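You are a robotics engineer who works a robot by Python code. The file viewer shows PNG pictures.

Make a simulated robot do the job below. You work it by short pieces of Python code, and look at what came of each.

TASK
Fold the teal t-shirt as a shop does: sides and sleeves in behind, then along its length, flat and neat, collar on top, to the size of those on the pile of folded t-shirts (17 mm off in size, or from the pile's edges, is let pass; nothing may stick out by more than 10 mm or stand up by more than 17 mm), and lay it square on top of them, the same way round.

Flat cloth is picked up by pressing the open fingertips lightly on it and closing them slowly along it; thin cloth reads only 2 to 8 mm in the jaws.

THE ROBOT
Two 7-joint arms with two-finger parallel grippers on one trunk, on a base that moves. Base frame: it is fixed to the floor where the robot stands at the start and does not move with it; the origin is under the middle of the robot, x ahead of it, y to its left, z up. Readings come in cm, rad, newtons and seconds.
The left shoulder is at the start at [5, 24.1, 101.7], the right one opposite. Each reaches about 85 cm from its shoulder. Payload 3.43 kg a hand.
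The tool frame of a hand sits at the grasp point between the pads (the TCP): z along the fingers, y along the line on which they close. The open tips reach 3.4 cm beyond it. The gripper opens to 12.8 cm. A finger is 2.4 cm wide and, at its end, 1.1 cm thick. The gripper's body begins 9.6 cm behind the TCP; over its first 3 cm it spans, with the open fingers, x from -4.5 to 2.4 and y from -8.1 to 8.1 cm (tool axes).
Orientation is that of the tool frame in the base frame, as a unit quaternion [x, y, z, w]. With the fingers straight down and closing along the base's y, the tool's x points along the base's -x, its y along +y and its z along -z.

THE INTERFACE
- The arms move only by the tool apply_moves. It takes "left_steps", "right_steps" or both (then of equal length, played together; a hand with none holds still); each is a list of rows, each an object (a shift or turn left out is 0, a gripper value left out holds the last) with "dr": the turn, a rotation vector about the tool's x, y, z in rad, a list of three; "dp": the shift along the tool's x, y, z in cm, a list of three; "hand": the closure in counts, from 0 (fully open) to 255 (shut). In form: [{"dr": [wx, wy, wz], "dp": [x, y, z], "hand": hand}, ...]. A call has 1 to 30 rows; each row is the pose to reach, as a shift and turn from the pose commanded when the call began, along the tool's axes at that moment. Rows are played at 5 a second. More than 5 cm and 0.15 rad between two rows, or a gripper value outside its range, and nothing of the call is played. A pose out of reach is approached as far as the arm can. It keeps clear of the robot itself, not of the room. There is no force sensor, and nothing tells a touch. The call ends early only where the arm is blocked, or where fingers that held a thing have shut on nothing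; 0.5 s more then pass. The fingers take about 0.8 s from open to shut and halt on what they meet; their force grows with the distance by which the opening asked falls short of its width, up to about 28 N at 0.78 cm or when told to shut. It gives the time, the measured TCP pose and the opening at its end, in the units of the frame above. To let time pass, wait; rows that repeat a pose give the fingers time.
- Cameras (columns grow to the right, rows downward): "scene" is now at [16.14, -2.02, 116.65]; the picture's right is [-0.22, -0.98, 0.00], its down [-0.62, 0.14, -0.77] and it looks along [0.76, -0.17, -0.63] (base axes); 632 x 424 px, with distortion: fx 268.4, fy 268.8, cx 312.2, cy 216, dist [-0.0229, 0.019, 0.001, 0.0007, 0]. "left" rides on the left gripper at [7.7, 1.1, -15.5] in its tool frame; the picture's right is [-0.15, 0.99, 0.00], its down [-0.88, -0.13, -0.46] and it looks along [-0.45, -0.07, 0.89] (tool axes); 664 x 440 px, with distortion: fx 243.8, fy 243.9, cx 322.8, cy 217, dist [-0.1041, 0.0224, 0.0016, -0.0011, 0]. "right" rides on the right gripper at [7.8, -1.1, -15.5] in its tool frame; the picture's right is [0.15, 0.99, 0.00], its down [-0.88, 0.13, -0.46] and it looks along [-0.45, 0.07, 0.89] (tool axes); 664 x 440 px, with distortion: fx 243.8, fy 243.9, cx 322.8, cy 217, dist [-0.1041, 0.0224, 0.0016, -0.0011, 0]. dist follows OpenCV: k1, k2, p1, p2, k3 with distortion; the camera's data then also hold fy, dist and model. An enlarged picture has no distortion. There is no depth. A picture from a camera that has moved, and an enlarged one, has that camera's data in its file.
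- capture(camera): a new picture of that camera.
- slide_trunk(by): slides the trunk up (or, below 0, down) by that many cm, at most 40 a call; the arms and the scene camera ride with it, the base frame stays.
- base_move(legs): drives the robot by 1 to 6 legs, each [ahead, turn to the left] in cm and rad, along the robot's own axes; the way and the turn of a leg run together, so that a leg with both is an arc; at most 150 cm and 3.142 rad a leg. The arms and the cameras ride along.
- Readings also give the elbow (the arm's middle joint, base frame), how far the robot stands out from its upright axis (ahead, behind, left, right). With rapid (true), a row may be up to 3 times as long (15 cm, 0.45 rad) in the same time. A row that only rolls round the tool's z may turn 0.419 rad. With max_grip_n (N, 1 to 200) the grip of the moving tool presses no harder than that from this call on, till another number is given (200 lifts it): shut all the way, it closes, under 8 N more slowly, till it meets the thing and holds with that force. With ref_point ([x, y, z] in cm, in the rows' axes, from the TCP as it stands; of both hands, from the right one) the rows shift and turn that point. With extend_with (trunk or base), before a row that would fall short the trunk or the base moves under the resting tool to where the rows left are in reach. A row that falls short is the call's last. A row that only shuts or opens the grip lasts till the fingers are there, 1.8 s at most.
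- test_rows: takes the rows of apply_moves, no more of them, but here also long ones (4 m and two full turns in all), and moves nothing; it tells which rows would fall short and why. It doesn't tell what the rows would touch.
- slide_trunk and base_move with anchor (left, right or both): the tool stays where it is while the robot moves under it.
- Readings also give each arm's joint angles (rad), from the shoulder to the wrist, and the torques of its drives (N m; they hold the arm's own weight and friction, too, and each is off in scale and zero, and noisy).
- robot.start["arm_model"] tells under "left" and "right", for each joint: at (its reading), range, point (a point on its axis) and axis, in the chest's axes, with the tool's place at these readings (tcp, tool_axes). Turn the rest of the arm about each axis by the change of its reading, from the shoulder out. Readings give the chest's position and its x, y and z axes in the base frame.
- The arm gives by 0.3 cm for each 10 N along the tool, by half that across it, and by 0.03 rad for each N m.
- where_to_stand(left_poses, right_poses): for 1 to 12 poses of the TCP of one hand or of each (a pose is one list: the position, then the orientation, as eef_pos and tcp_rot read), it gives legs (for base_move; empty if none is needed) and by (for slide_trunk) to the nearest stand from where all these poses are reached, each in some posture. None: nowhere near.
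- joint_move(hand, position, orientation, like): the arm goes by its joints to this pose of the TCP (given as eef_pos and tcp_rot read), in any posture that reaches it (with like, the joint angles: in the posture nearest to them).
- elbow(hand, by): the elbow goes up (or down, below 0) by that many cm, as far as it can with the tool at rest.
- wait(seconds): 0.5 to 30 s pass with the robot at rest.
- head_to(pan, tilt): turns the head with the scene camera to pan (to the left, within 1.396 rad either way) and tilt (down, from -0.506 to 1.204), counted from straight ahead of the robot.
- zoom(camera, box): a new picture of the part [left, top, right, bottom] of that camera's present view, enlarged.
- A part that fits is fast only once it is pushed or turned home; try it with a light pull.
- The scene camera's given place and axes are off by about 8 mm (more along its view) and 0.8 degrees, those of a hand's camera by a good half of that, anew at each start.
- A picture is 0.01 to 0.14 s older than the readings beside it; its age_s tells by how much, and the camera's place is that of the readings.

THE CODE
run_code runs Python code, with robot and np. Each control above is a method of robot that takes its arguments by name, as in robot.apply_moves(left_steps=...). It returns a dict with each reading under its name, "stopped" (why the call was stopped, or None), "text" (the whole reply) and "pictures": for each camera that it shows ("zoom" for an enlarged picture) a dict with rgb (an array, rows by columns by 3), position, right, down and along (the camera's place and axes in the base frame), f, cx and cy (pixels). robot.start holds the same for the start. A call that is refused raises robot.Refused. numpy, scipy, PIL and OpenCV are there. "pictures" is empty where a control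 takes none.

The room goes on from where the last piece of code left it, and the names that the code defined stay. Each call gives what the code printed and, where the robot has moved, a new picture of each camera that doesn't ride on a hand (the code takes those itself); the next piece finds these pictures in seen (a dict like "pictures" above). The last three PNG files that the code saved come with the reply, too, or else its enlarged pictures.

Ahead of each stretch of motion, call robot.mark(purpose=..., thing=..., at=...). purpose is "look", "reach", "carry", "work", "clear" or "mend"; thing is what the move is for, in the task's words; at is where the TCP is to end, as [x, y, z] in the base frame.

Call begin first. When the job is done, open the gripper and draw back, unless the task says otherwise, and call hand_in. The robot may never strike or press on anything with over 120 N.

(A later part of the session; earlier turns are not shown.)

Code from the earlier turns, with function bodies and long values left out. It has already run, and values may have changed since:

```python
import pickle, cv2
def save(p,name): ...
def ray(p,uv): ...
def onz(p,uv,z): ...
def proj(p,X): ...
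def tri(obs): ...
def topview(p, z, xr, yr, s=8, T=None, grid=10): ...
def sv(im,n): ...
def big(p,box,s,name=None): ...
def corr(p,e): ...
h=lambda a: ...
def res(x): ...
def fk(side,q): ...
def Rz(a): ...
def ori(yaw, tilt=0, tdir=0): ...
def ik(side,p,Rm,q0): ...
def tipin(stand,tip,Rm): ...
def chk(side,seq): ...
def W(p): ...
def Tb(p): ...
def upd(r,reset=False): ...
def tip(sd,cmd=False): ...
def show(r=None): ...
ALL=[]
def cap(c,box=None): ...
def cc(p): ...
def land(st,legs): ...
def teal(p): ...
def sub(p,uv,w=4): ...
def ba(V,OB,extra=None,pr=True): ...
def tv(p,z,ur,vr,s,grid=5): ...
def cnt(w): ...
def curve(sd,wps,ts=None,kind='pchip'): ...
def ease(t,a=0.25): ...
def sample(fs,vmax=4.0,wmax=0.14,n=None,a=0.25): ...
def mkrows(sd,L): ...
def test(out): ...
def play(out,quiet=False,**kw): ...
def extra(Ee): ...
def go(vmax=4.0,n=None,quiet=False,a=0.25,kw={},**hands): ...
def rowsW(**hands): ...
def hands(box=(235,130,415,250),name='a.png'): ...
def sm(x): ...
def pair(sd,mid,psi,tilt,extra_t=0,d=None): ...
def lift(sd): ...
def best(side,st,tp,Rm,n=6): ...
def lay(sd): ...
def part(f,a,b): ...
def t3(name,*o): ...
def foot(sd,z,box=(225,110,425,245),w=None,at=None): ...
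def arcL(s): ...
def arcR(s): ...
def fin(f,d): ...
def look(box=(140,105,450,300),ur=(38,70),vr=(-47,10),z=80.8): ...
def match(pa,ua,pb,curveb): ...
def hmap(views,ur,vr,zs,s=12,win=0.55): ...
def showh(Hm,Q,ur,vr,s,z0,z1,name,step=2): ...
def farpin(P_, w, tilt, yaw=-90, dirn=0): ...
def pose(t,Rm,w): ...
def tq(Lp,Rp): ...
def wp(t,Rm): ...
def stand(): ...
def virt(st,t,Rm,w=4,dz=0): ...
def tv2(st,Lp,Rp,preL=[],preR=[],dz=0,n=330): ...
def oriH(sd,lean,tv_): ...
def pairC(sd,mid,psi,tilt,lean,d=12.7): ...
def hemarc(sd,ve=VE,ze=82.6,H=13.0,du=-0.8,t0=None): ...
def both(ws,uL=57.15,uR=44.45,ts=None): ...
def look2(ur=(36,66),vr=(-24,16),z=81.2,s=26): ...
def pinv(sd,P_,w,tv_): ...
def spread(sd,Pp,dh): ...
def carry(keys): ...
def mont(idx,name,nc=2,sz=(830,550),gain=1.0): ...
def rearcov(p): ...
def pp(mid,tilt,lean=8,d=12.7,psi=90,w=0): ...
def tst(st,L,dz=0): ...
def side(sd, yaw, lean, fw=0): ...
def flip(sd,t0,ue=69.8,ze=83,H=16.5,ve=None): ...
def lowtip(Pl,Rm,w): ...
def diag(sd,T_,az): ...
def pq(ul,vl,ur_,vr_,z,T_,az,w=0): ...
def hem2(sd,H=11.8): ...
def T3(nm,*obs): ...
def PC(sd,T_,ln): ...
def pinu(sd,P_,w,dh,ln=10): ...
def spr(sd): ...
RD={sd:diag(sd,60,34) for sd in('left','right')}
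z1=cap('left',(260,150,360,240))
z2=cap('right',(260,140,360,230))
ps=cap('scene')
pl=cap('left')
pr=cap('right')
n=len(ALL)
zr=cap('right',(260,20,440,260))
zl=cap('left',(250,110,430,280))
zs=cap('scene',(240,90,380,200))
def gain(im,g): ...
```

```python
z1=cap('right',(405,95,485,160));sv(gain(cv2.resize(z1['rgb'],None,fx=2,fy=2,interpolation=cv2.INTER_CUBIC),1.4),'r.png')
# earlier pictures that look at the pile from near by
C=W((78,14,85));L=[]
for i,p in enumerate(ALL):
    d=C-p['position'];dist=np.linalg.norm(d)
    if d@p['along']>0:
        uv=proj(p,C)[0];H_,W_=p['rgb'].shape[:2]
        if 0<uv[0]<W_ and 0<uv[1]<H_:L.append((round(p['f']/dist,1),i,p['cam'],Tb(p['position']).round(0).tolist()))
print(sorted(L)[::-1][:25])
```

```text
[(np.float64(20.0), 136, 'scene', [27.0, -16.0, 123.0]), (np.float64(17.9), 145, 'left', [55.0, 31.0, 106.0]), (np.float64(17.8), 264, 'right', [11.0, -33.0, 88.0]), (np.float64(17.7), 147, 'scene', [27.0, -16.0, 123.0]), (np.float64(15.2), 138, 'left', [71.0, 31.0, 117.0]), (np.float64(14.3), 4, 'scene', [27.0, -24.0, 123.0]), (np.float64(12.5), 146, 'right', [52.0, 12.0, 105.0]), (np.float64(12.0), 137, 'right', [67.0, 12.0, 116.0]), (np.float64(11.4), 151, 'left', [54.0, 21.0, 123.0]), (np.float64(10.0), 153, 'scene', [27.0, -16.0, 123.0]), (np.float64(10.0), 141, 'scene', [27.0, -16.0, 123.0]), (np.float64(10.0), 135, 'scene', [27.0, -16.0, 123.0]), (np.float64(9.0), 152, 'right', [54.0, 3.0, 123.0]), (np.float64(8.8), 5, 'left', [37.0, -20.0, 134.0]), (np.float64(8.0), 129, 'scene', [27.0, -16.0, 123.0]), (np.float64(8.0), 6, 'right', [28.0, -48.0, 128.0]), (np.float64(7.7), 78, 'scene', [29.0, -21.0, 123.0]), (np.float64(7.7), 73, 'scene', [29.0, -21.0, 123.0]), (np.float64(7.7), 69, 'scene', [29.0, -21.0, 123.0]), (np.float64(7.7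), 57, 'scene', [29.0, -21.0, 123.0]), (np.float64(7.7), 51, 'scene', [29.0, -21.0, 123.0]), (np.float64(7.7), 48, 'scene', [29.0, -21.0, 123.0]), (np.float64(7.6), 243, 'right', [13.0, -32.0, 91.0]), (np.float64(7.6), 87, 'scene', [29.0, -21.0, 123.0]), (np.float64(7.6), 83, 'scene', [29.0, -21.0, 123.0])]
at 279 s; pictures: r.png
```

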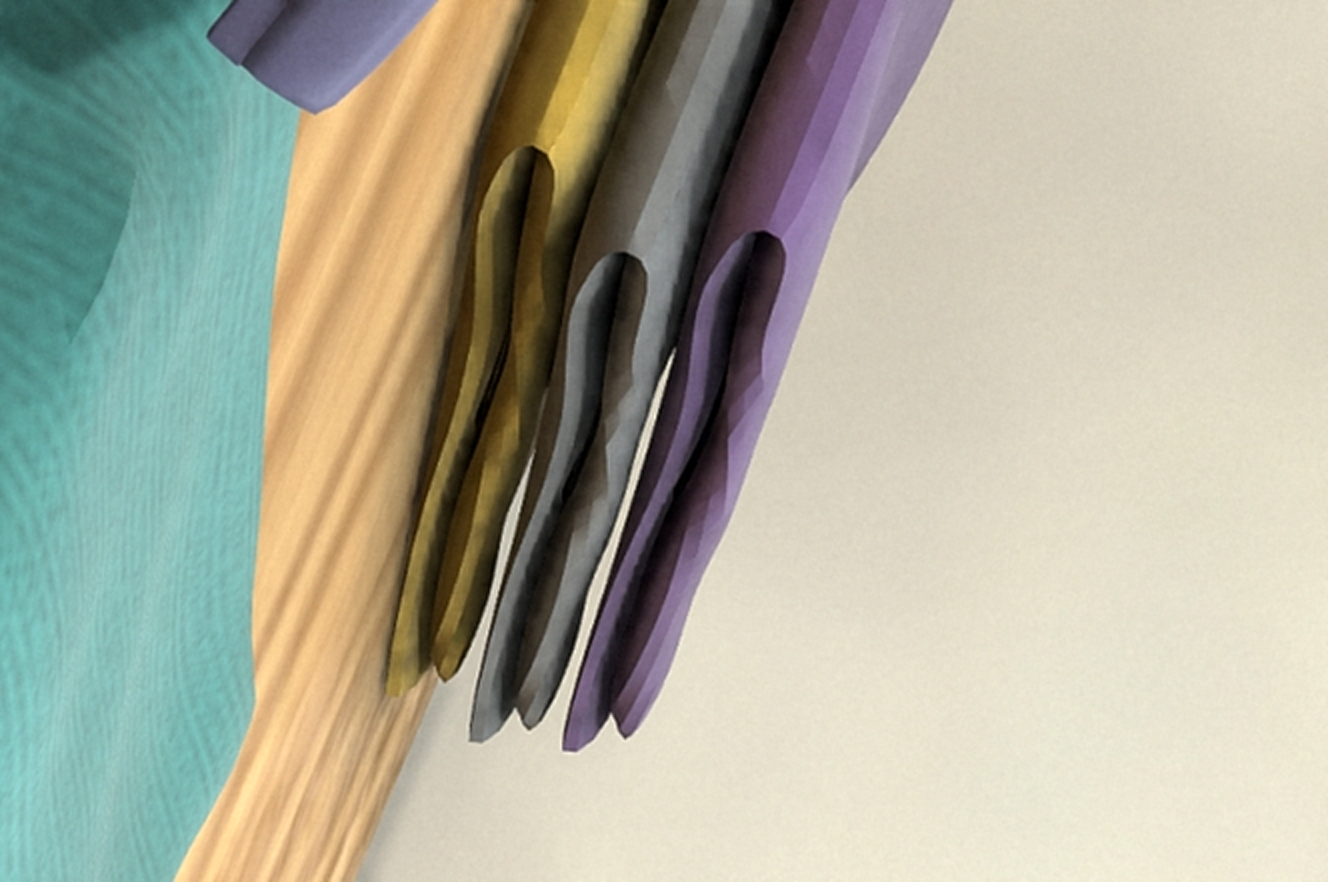

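```python
mont([136,4,138,137],'s.png',gain=1.3)
for nm,uv in(('hem',(570,750)),('sh',(627,738)),('crest',(760,232))):
    r_=Tb(ray(cc(z1),h(uv))[0]);o=Tb(cc(z1)['position'])
    print(nm,[(o+r_*(v-o[1])/r_[1]).round(1).tolist() for v in(4.5,4.8,5.1)])
```

```text
hem [[80.7, 4.5, 84.5], [81.2, 4.8, 84.5], [81.8, 5.1, 84.5]]
sh [[79.6, 4.5, 85.7], [80.1, 4.8, 85.6], [80.7, 5.1, 85.6]]
crest [[61.8, 4.5, 85.2], [62.2, 4.8, 85.2], [62.6, 5.1, 85.1]]
at 279 s; pictures: s.png
```

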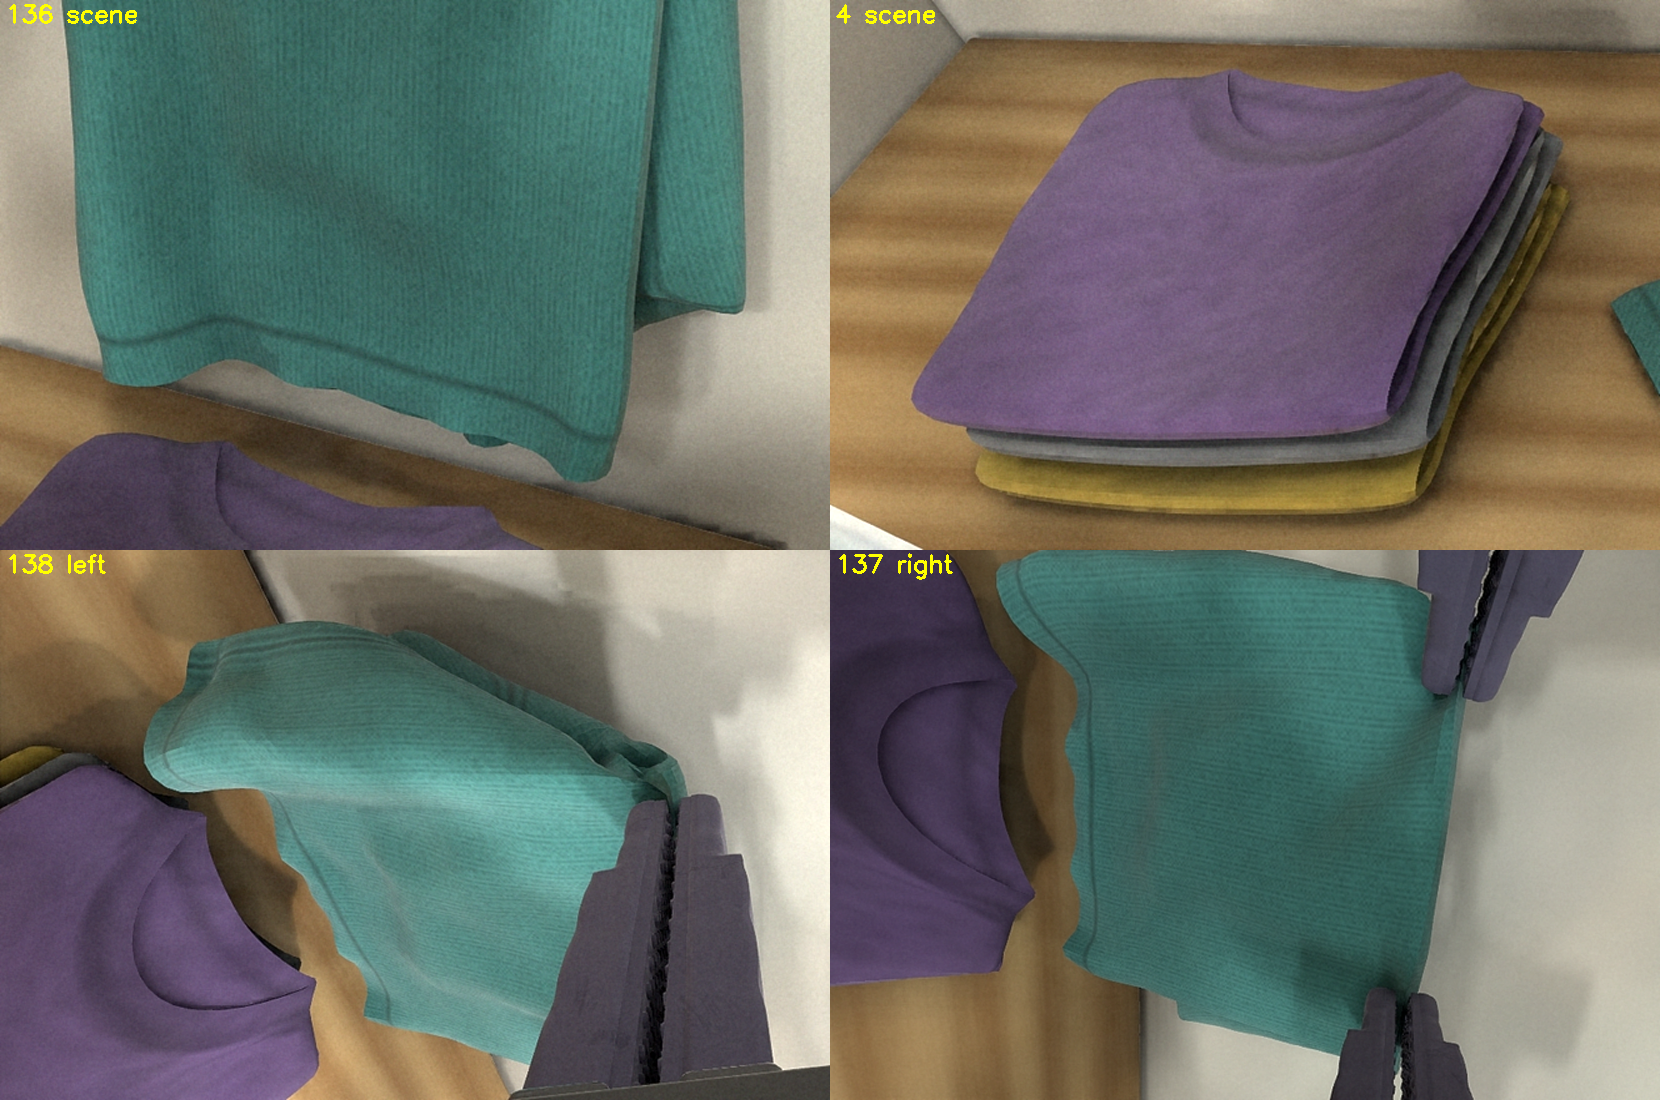

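```python
wl,wr=6.2,8.0
robot.mark(purpose='mend',thing='hem of the teal t-shirt',at=list(W((29.5,-22,79))))
Lw=[lowtip((28.8,-14.6,77.3),RD['left'],wl),lowtip((29.4,-15.1,77.3),RD['left'],wl)]
Rw=[lowtip((27.8,-29.4,75.9),RD['right'],7.4),lowtip((29.1,-27.7,75.6),RD['right'],wr)]
out=sample({'left':curve('left',Lw),'right':curve('right',Rw)},vmax=1.0)
r=test(out)
if 'every row' in r['text']:
    play(out)
    zr2=cap('right',(260,100,420,250));zl2=cap('left',(230,110,410,280));zs2=cap('scene',(240,120,380,210))
    for z,nm,g in((zr2,'r.png',1.8),(zl2,'l.png',1.4),(zs2,'s.png',1.4)):
        sv(gain(cv2.resize(z['rgb'],None,fx=2,fy=2,interpolation=cv2.INTER_CUBIC),g),nm)
```

```text
TEST 7 rows: every row is in reach
t 280.9 stopped None stand [-19.27 -23.08] -0.3 chest z 110.9 out [53.0, 28.0, 51.0, 40.0]
  left tip [ 30.66 -15.99  79.97] cmd [ 30.69 -15.97  79.98] w 6.26 elb [-6.84 20.43 87.7 ] q [ 0.24  0.72 -0.72  2.2  -2.85  0.84  2.05] tq [ 7.15  3.23  4.47  5.   -0.32 -0.85 -0.01]
  right tip [ 30.76 -26.61  78.97] cmd [ 30.76 -26.58  79.06] w 7.9 elb [-11.17 -55.93  81.3 ] q [ 0.05  0.32 -0.49  2.15 -2.85  0.98 -1.52] tq [ 5.46 -1.94  1.88  5.68 -0.11 -0.93  0.02]
at 281 s; pictures: scene, r.png, l.png, s.png
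```

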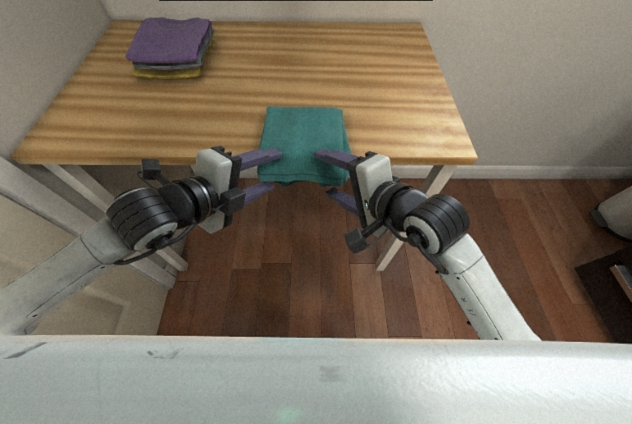

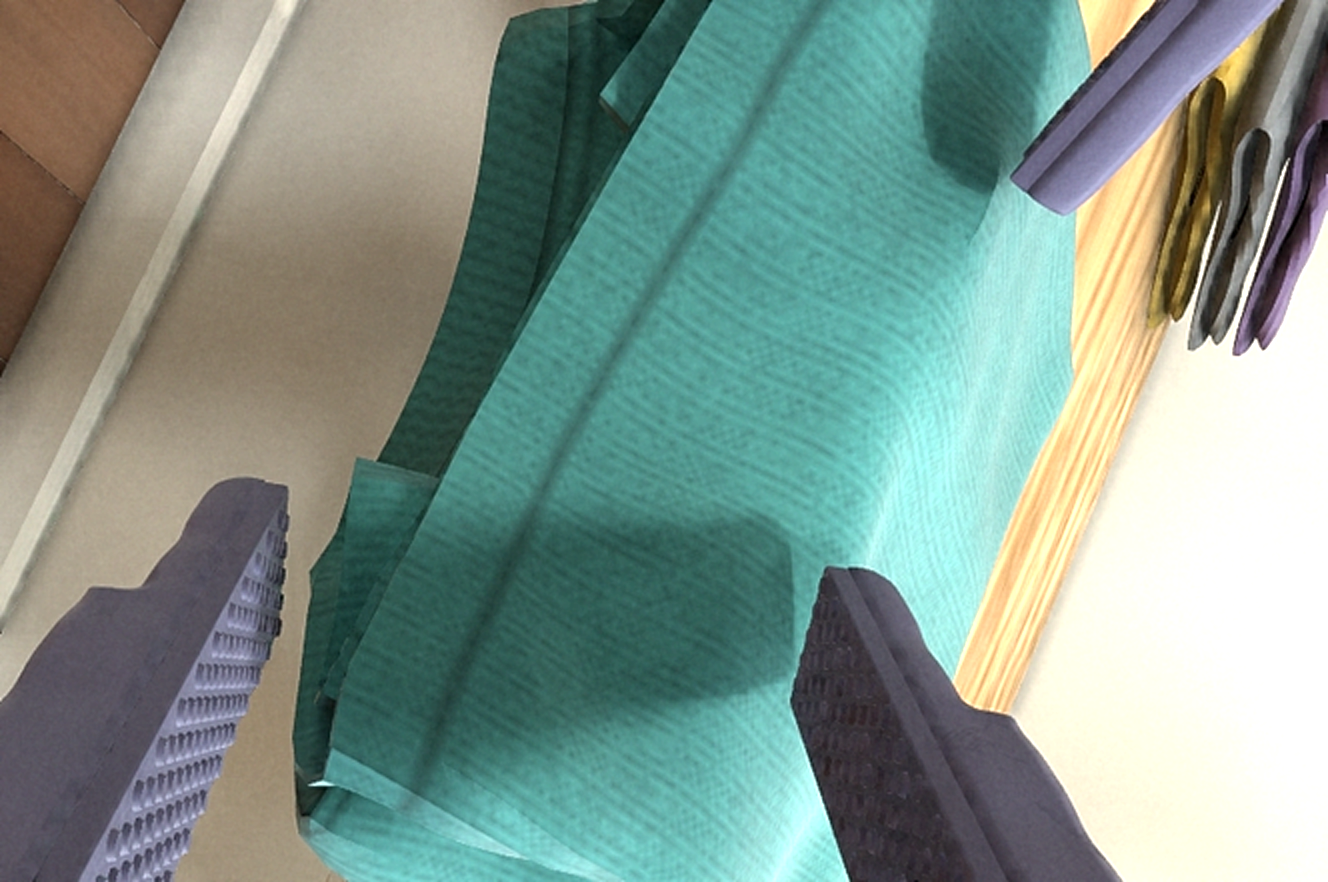

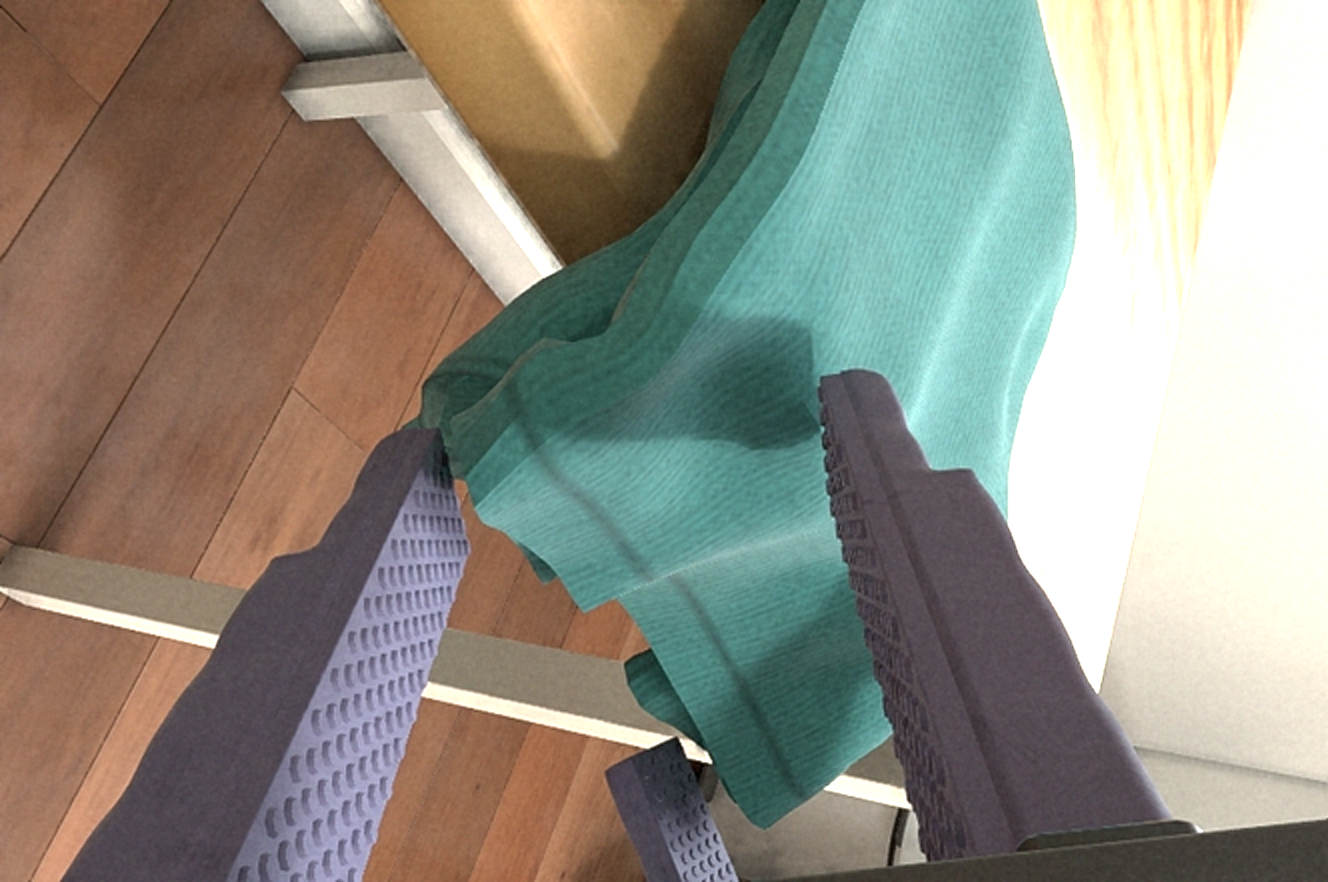

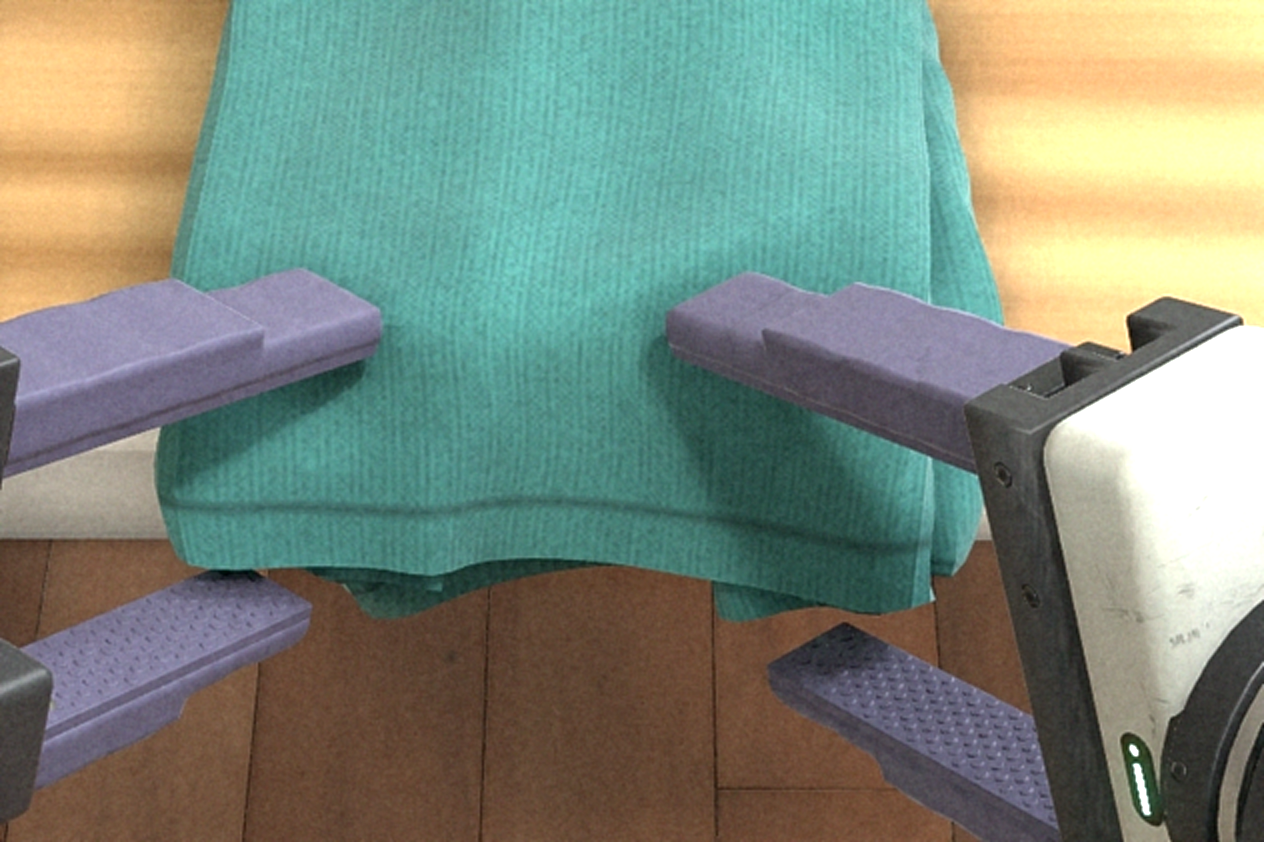

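```python
T3('flapR',(zr,h((490,503))),(zr2,h((358,459))),(zs2,h((722,620))))
T3('collarR',(zr,h((458,572))),(zr2,h((311,570))))
T3('collarR3',(zr,h((458,572))),(zr2,h((311,570))),(zl2,h((626,662))))
T3('hemR',(zr,h((470,668))),(zr2,h((308,784))),(zs2,h((933,600))))
T3('shR',(zr,h((462,700))),(zr2,h((300,822))),(zs2,h((955,574))))
T3('fingerR fwd corner',(zr2,h((282,637))),(zs2,h((845,622))),(zl2,h((680,740))))
T3('fingerR inner corner',(zr2,h((288,488))),(zs2,h((768,668))))
T3('fingerL fwd corner',(zl2,h((440,428))),(zs2,h((245,565))))
zr3=cap('right',(275,160,345,240));sv(gain(cv2.resize(zr3['rgb'],None,fx=2,fy=2,interpolation=cv2.INTER_CUBIC),2.4),'r.png')
zl3=cap('left',(290,210,370,290));sv(gain(cv2.resize(zl3['rgb'],None,fx=2,fy=2,interpolation=cv2.INTER_CUBIC),2.0),'l.png')
```

```text
flapR [ 29.64 -25.87  75.57] [0.21, 0.05, 0.25]
collarR [ 32.59 -27.43  73.73] [0.04, 0.04]
collarR3 [ 31.39 -27.54  74.23] [0.33, 0.23, 0.54]
hemR [ 28.33 -30.57  77.99] [0.13, 0.04, 0.15]
shR [ 29.51 -31.21  77.45] [0.19, 0.04, 0.16]
fingerR fwd corner [ 29.64 -28.74  75.5 ] [0.21, 0.18, 0.06]
fingerR inner corner [ 27.94 -26.87  75.83] [0.15, 0.15]
fingerL fwd corner [ 30.15 -14.37  76.87] [0.13, 0.13]
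at 281 s; pictures: r.png, l.png
```

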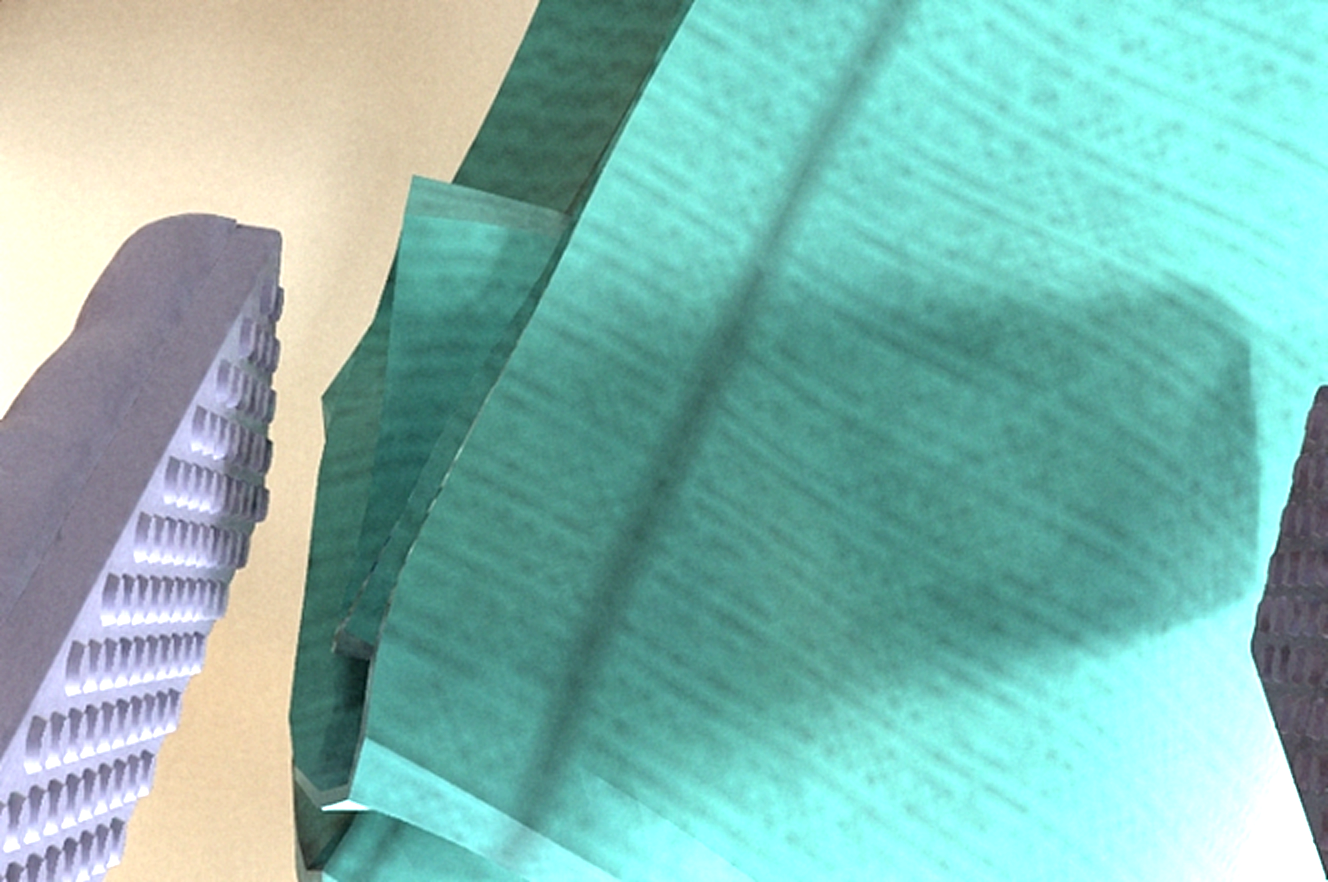

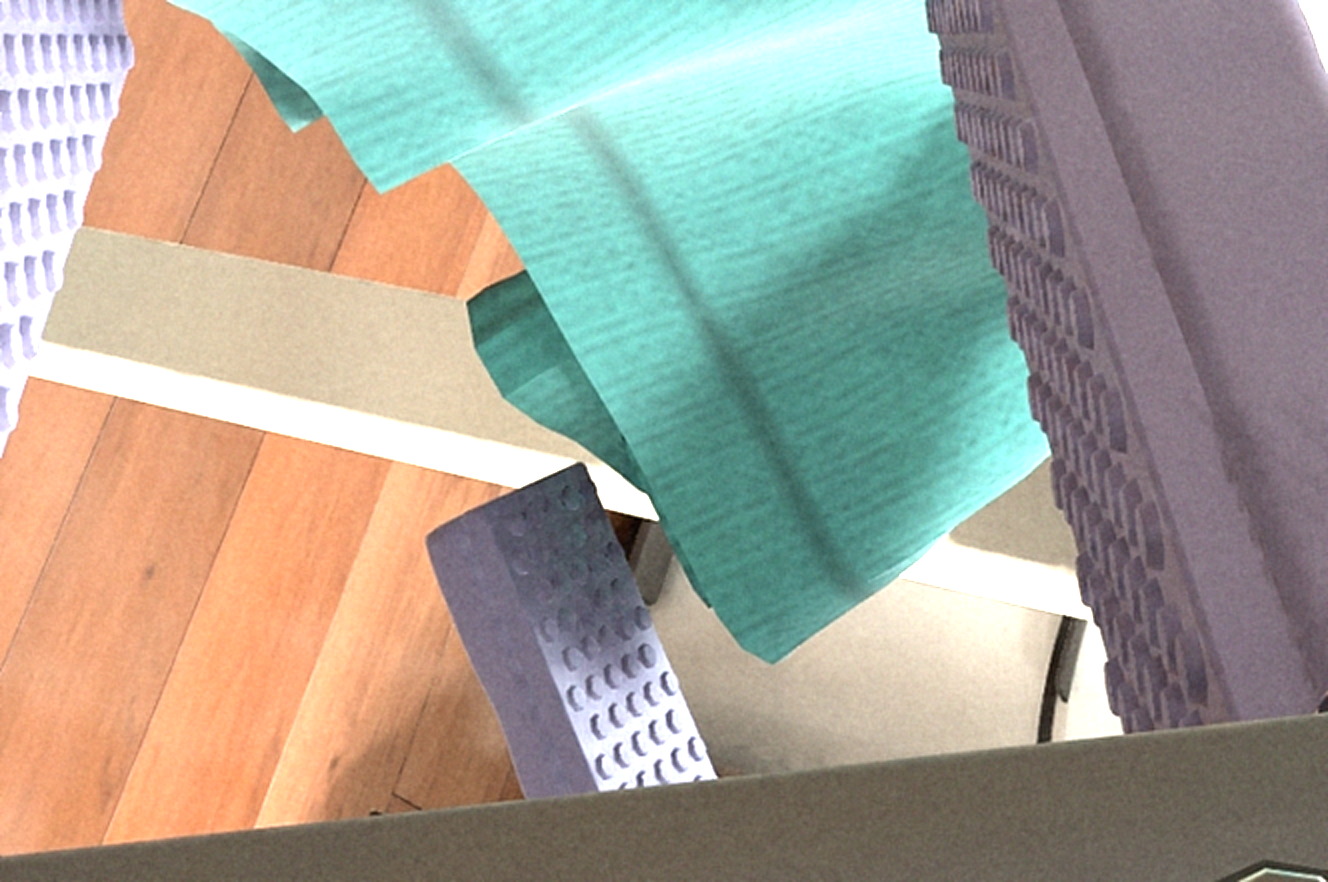

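```python
Lw=[lowtip((29.5,-15.2,77.8),RD['left'],6.2),lowtip((29.7,-15.3,78.7),RD['left'],5.6),lowtip((30.2,-15.4,80.1),RD['left'],4.6),lowtip((31.0,-15.4,81.0),RD['left'],3.6)]
Rw=[lowtip((29.7,-27.3,76.4),RD['right'],8),lowtip((29.9,-27.3,78.2),RD['right'],6.6),lowtip((30.2,-27.5,80.0),RD['right'],5),lowtip((31.0,-28.0,81.0),RD['right'],3.6)]
out=sample({'left':curve('left',Lw),'right':curve('right',Rw)},vmax=0.8)
r=test(out)
def look(br=(240,60,440,270),bl=(230,90,430,290),bs=(240,90,380,200),g=(1.8,1.4,1.3)):
    global zr,zl,zs
    zr=cap('right',br);zl=cap('left',bl);zs=cap('scene',bs)
    for z,nm,gg in((zr,'r.png',g[0]),(zl,'l.png',g[1]),(zs,'s.png',g[2])):
        sv(gain(cv2.resize(z['rgb'],None,fx=2,fy=2,interpolation=cv2.INTER_CUBIC),gg),nm)
    print('pics',len(ALL)-3,len(ALL)-2,len(ALL)-1)
if 'every row' in r['text']:
    play(out);look()
```

```text
TEST 9 rows: every row is in reach
t 283.3 stopped None stand [-19.27 -23.08] -0.3 chest z 110.85 out [53.0, 28.0, 51.0, 40.0]
  left tip [ 31.75 -15.91  82.56] cmd [ 31.75 -15.9   82.56] w 3.78 elb [-4.92 20.6  88.49] q [ 0.33  0.72 -0.72  2.22 -2.77  0.91  2.05] tq [ 7.59  3.67  4.92  4.57 -0.4  -0.94 -0.02]
  right tip [ 31.77 -27.51  82.56] cmd [ 31.75 -27.5   82.56] w 3.53 elb [ -8.8  -56.48  81.8 ] q [ 0.13  0.33 -0.46  2.2  -2.79  1.08 -1.5 ] tq [ 7.03 -1.53  2.41  4.95 -0.18 -1.   -0.03]
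pics 270 271 272
at 283 s; pictures: scene, r.png, l.png, s.png
```

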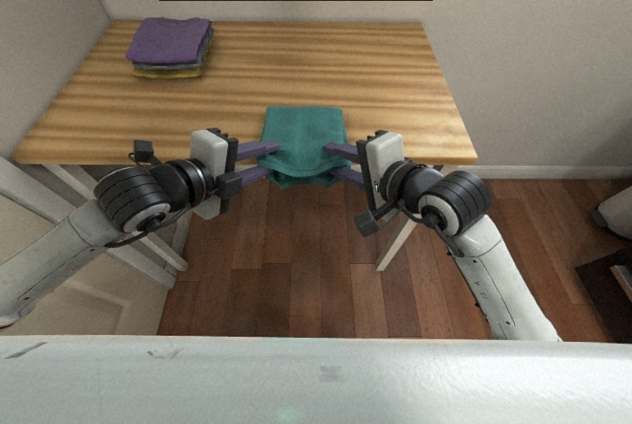

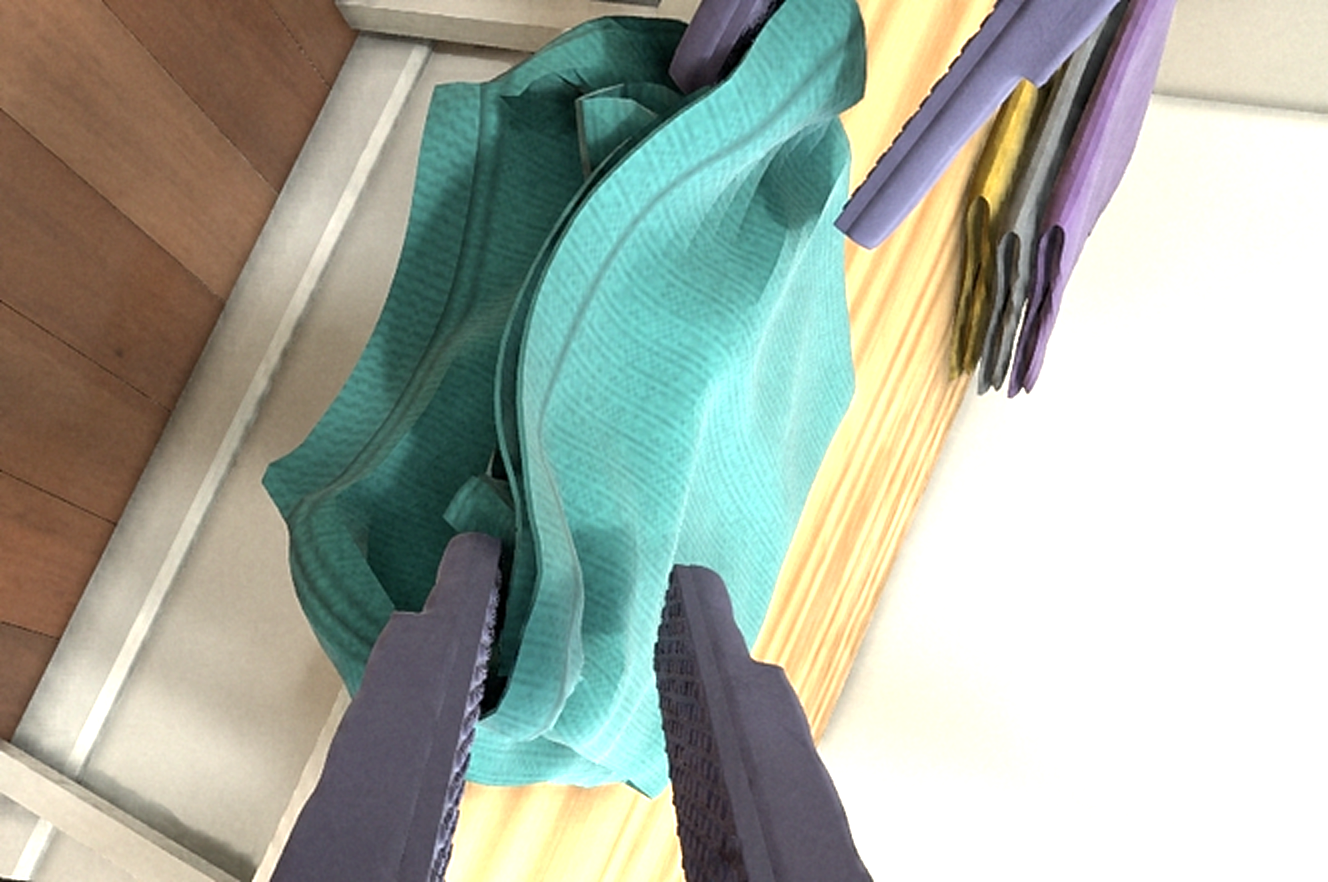

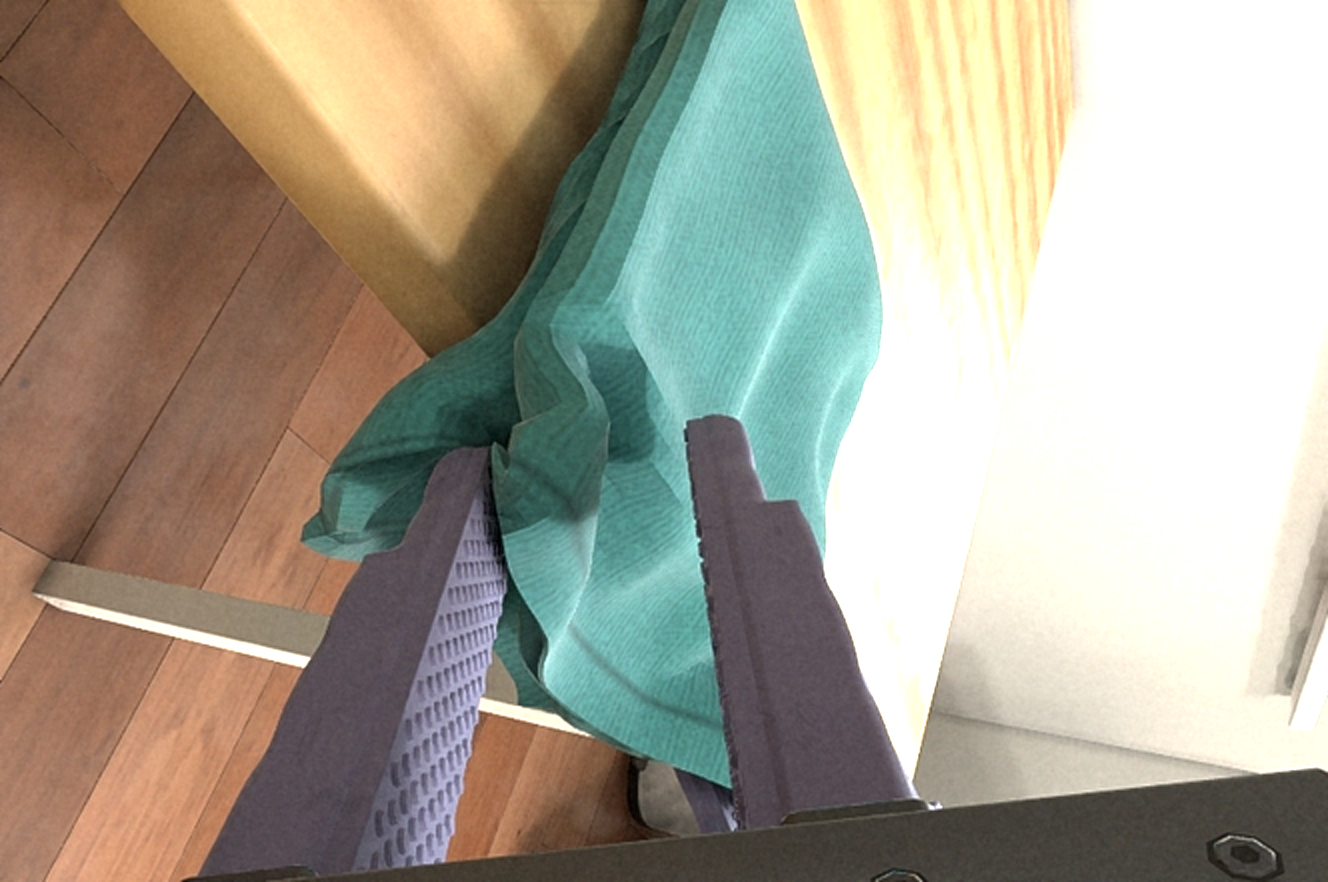

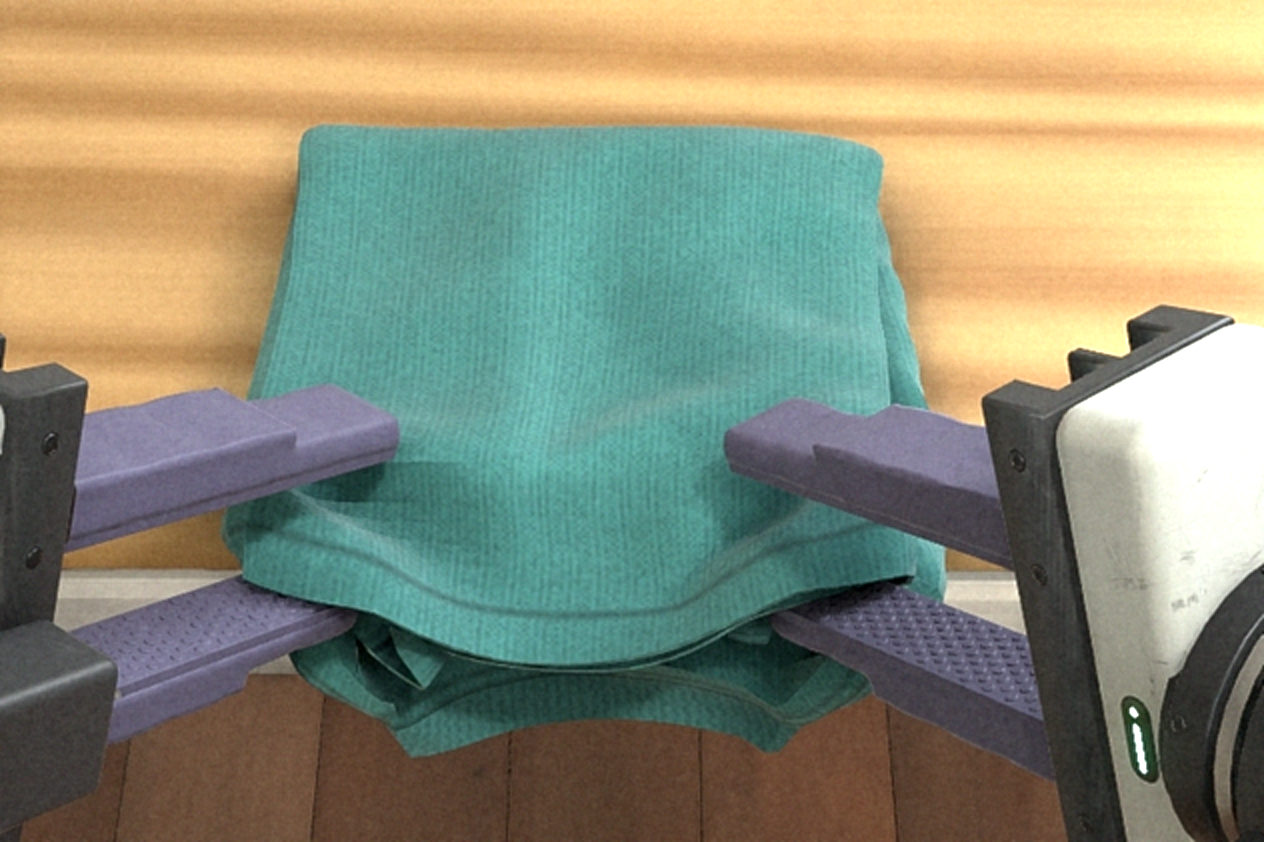

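```python
look(br=(295,160,385,250),bl=(265,160,365,255),bs=(255,145,365,195),g=(2.6,2.2,1.8))
```

```text
pics 273 274 275
at 284 s; pictures: r.png, l.png, s.png
```

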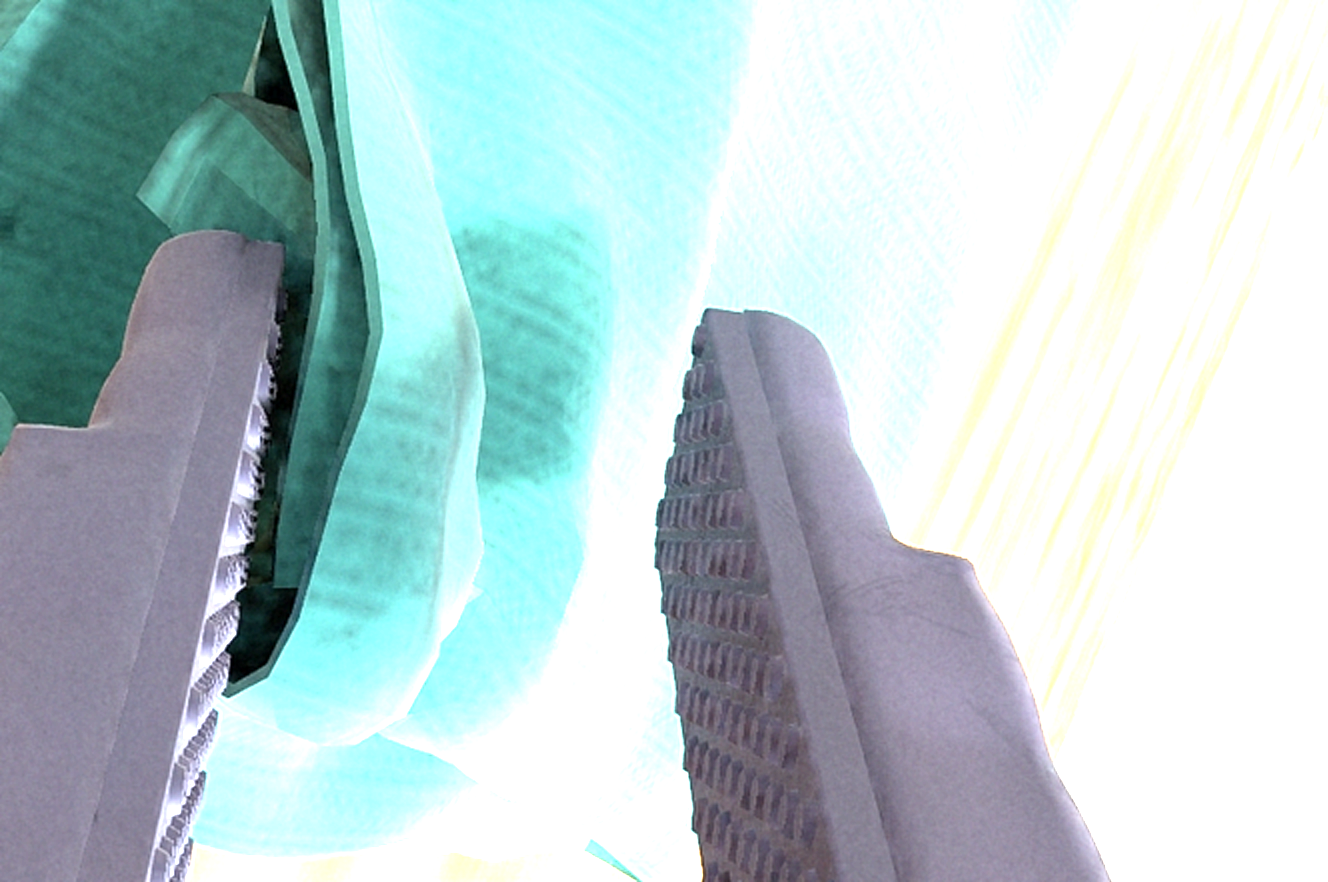

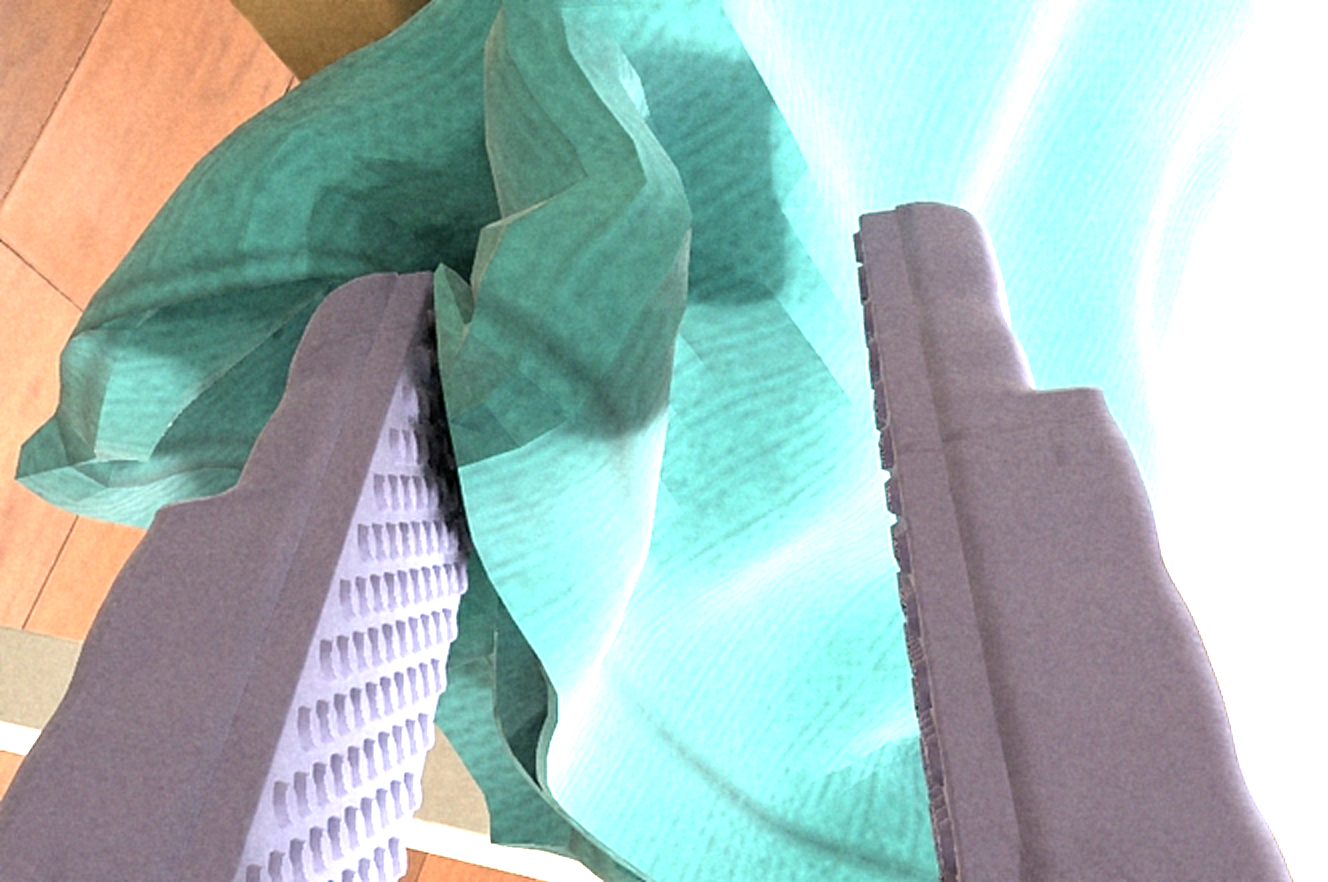

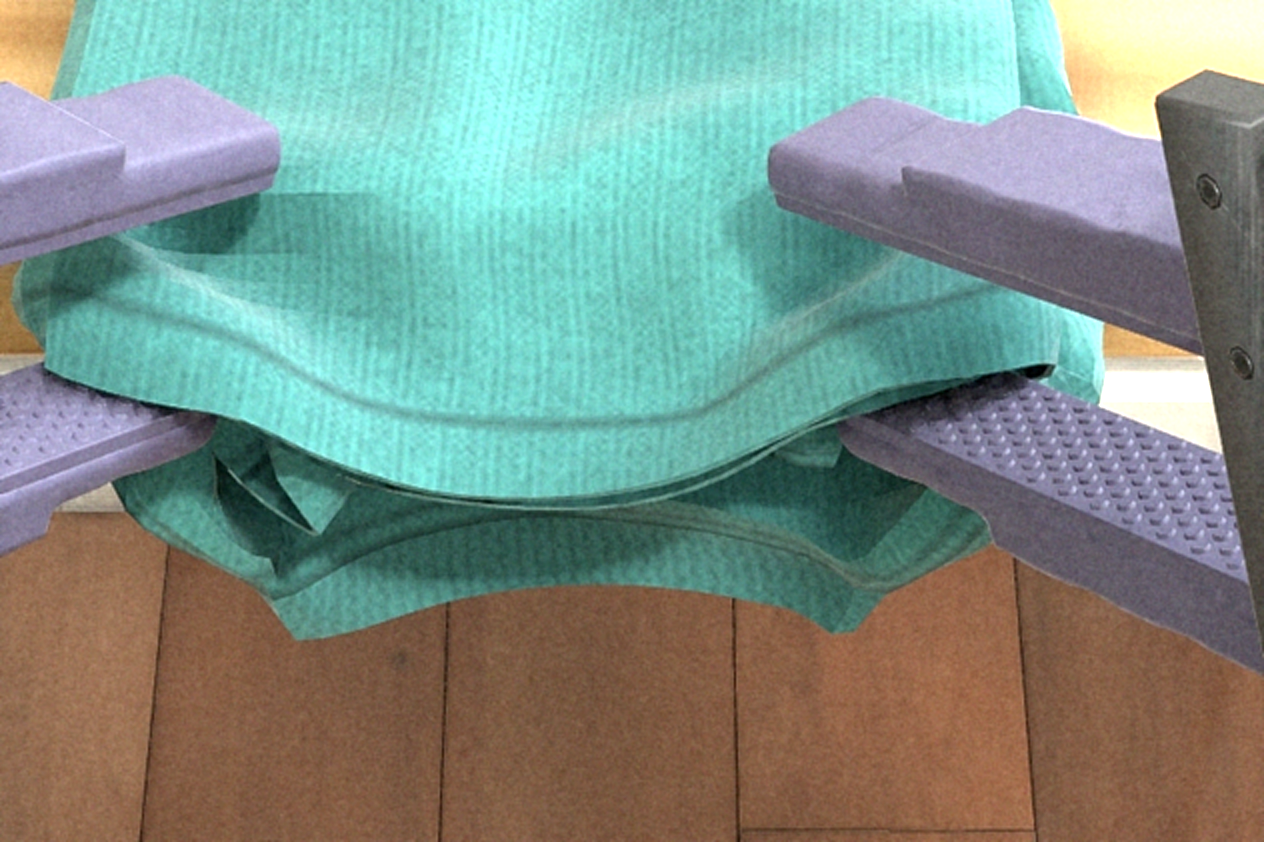

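```python
robot.mark(purpose='mend',thing='hem of the teal t-shirt',at=list(W((27.5,-22,83))))
Lw=[lowtip((30.3,-15.3,81.4),RD['left'],3.0),lowtip((30.0,-15.25,81.6),RD['left'],1.6),lowtip((30.0,-15.25,81.7),RD['left'],0)]
Rw=[lowtip((30.3,-28.1,81.4),RD['right'],3.0),lowtip((30.0,-28.15,81.6),RD['right'],1.6),lowtip((30.0,-28.15,81.7),RD['right'],0)]
out=sample({'left':curve('left',Lw),'right':curve('right',Rw)},n=8,a=0)
for sd in out:out[sd]+= [out[sd][-1]]*2
play(out);look(g=(1.6,1.3,1.3))
```

```text
t 285.7 stopped None stand [-19.27 -23.08] -0.3 chest z 110.85 out [51.0, 28.0, 52.0, 41.0]
  left tip [ 30.04 -15.25  81.7 ] cmd [ 30.   -15.25  81.7 ] w 0.47 elb [-6.77 21.37 88.5 ] q [ 0.25  0.75 -0.7   2.26 -2.81  0.88  2.06] tq [ 6.72  3.6   4.61  4.59 -0.32 -0.75 -0.01]
  right tip [ 29.99 -28.13  81.71] cmd [ 30.   -28.15  81.7 ] w 0.62 elb [-10.93 -57.43  81.8 ] q [ 0.06  0.37 -0.46  2.24 -2.81  1.05 -1.5 ] tq [ 6.18 -0.82  2.25  5.5  -0.05 -0.88 -0.03]
pics 276 277 278
at 286 s; pictures: scene, r.png, l.png, s.png
```

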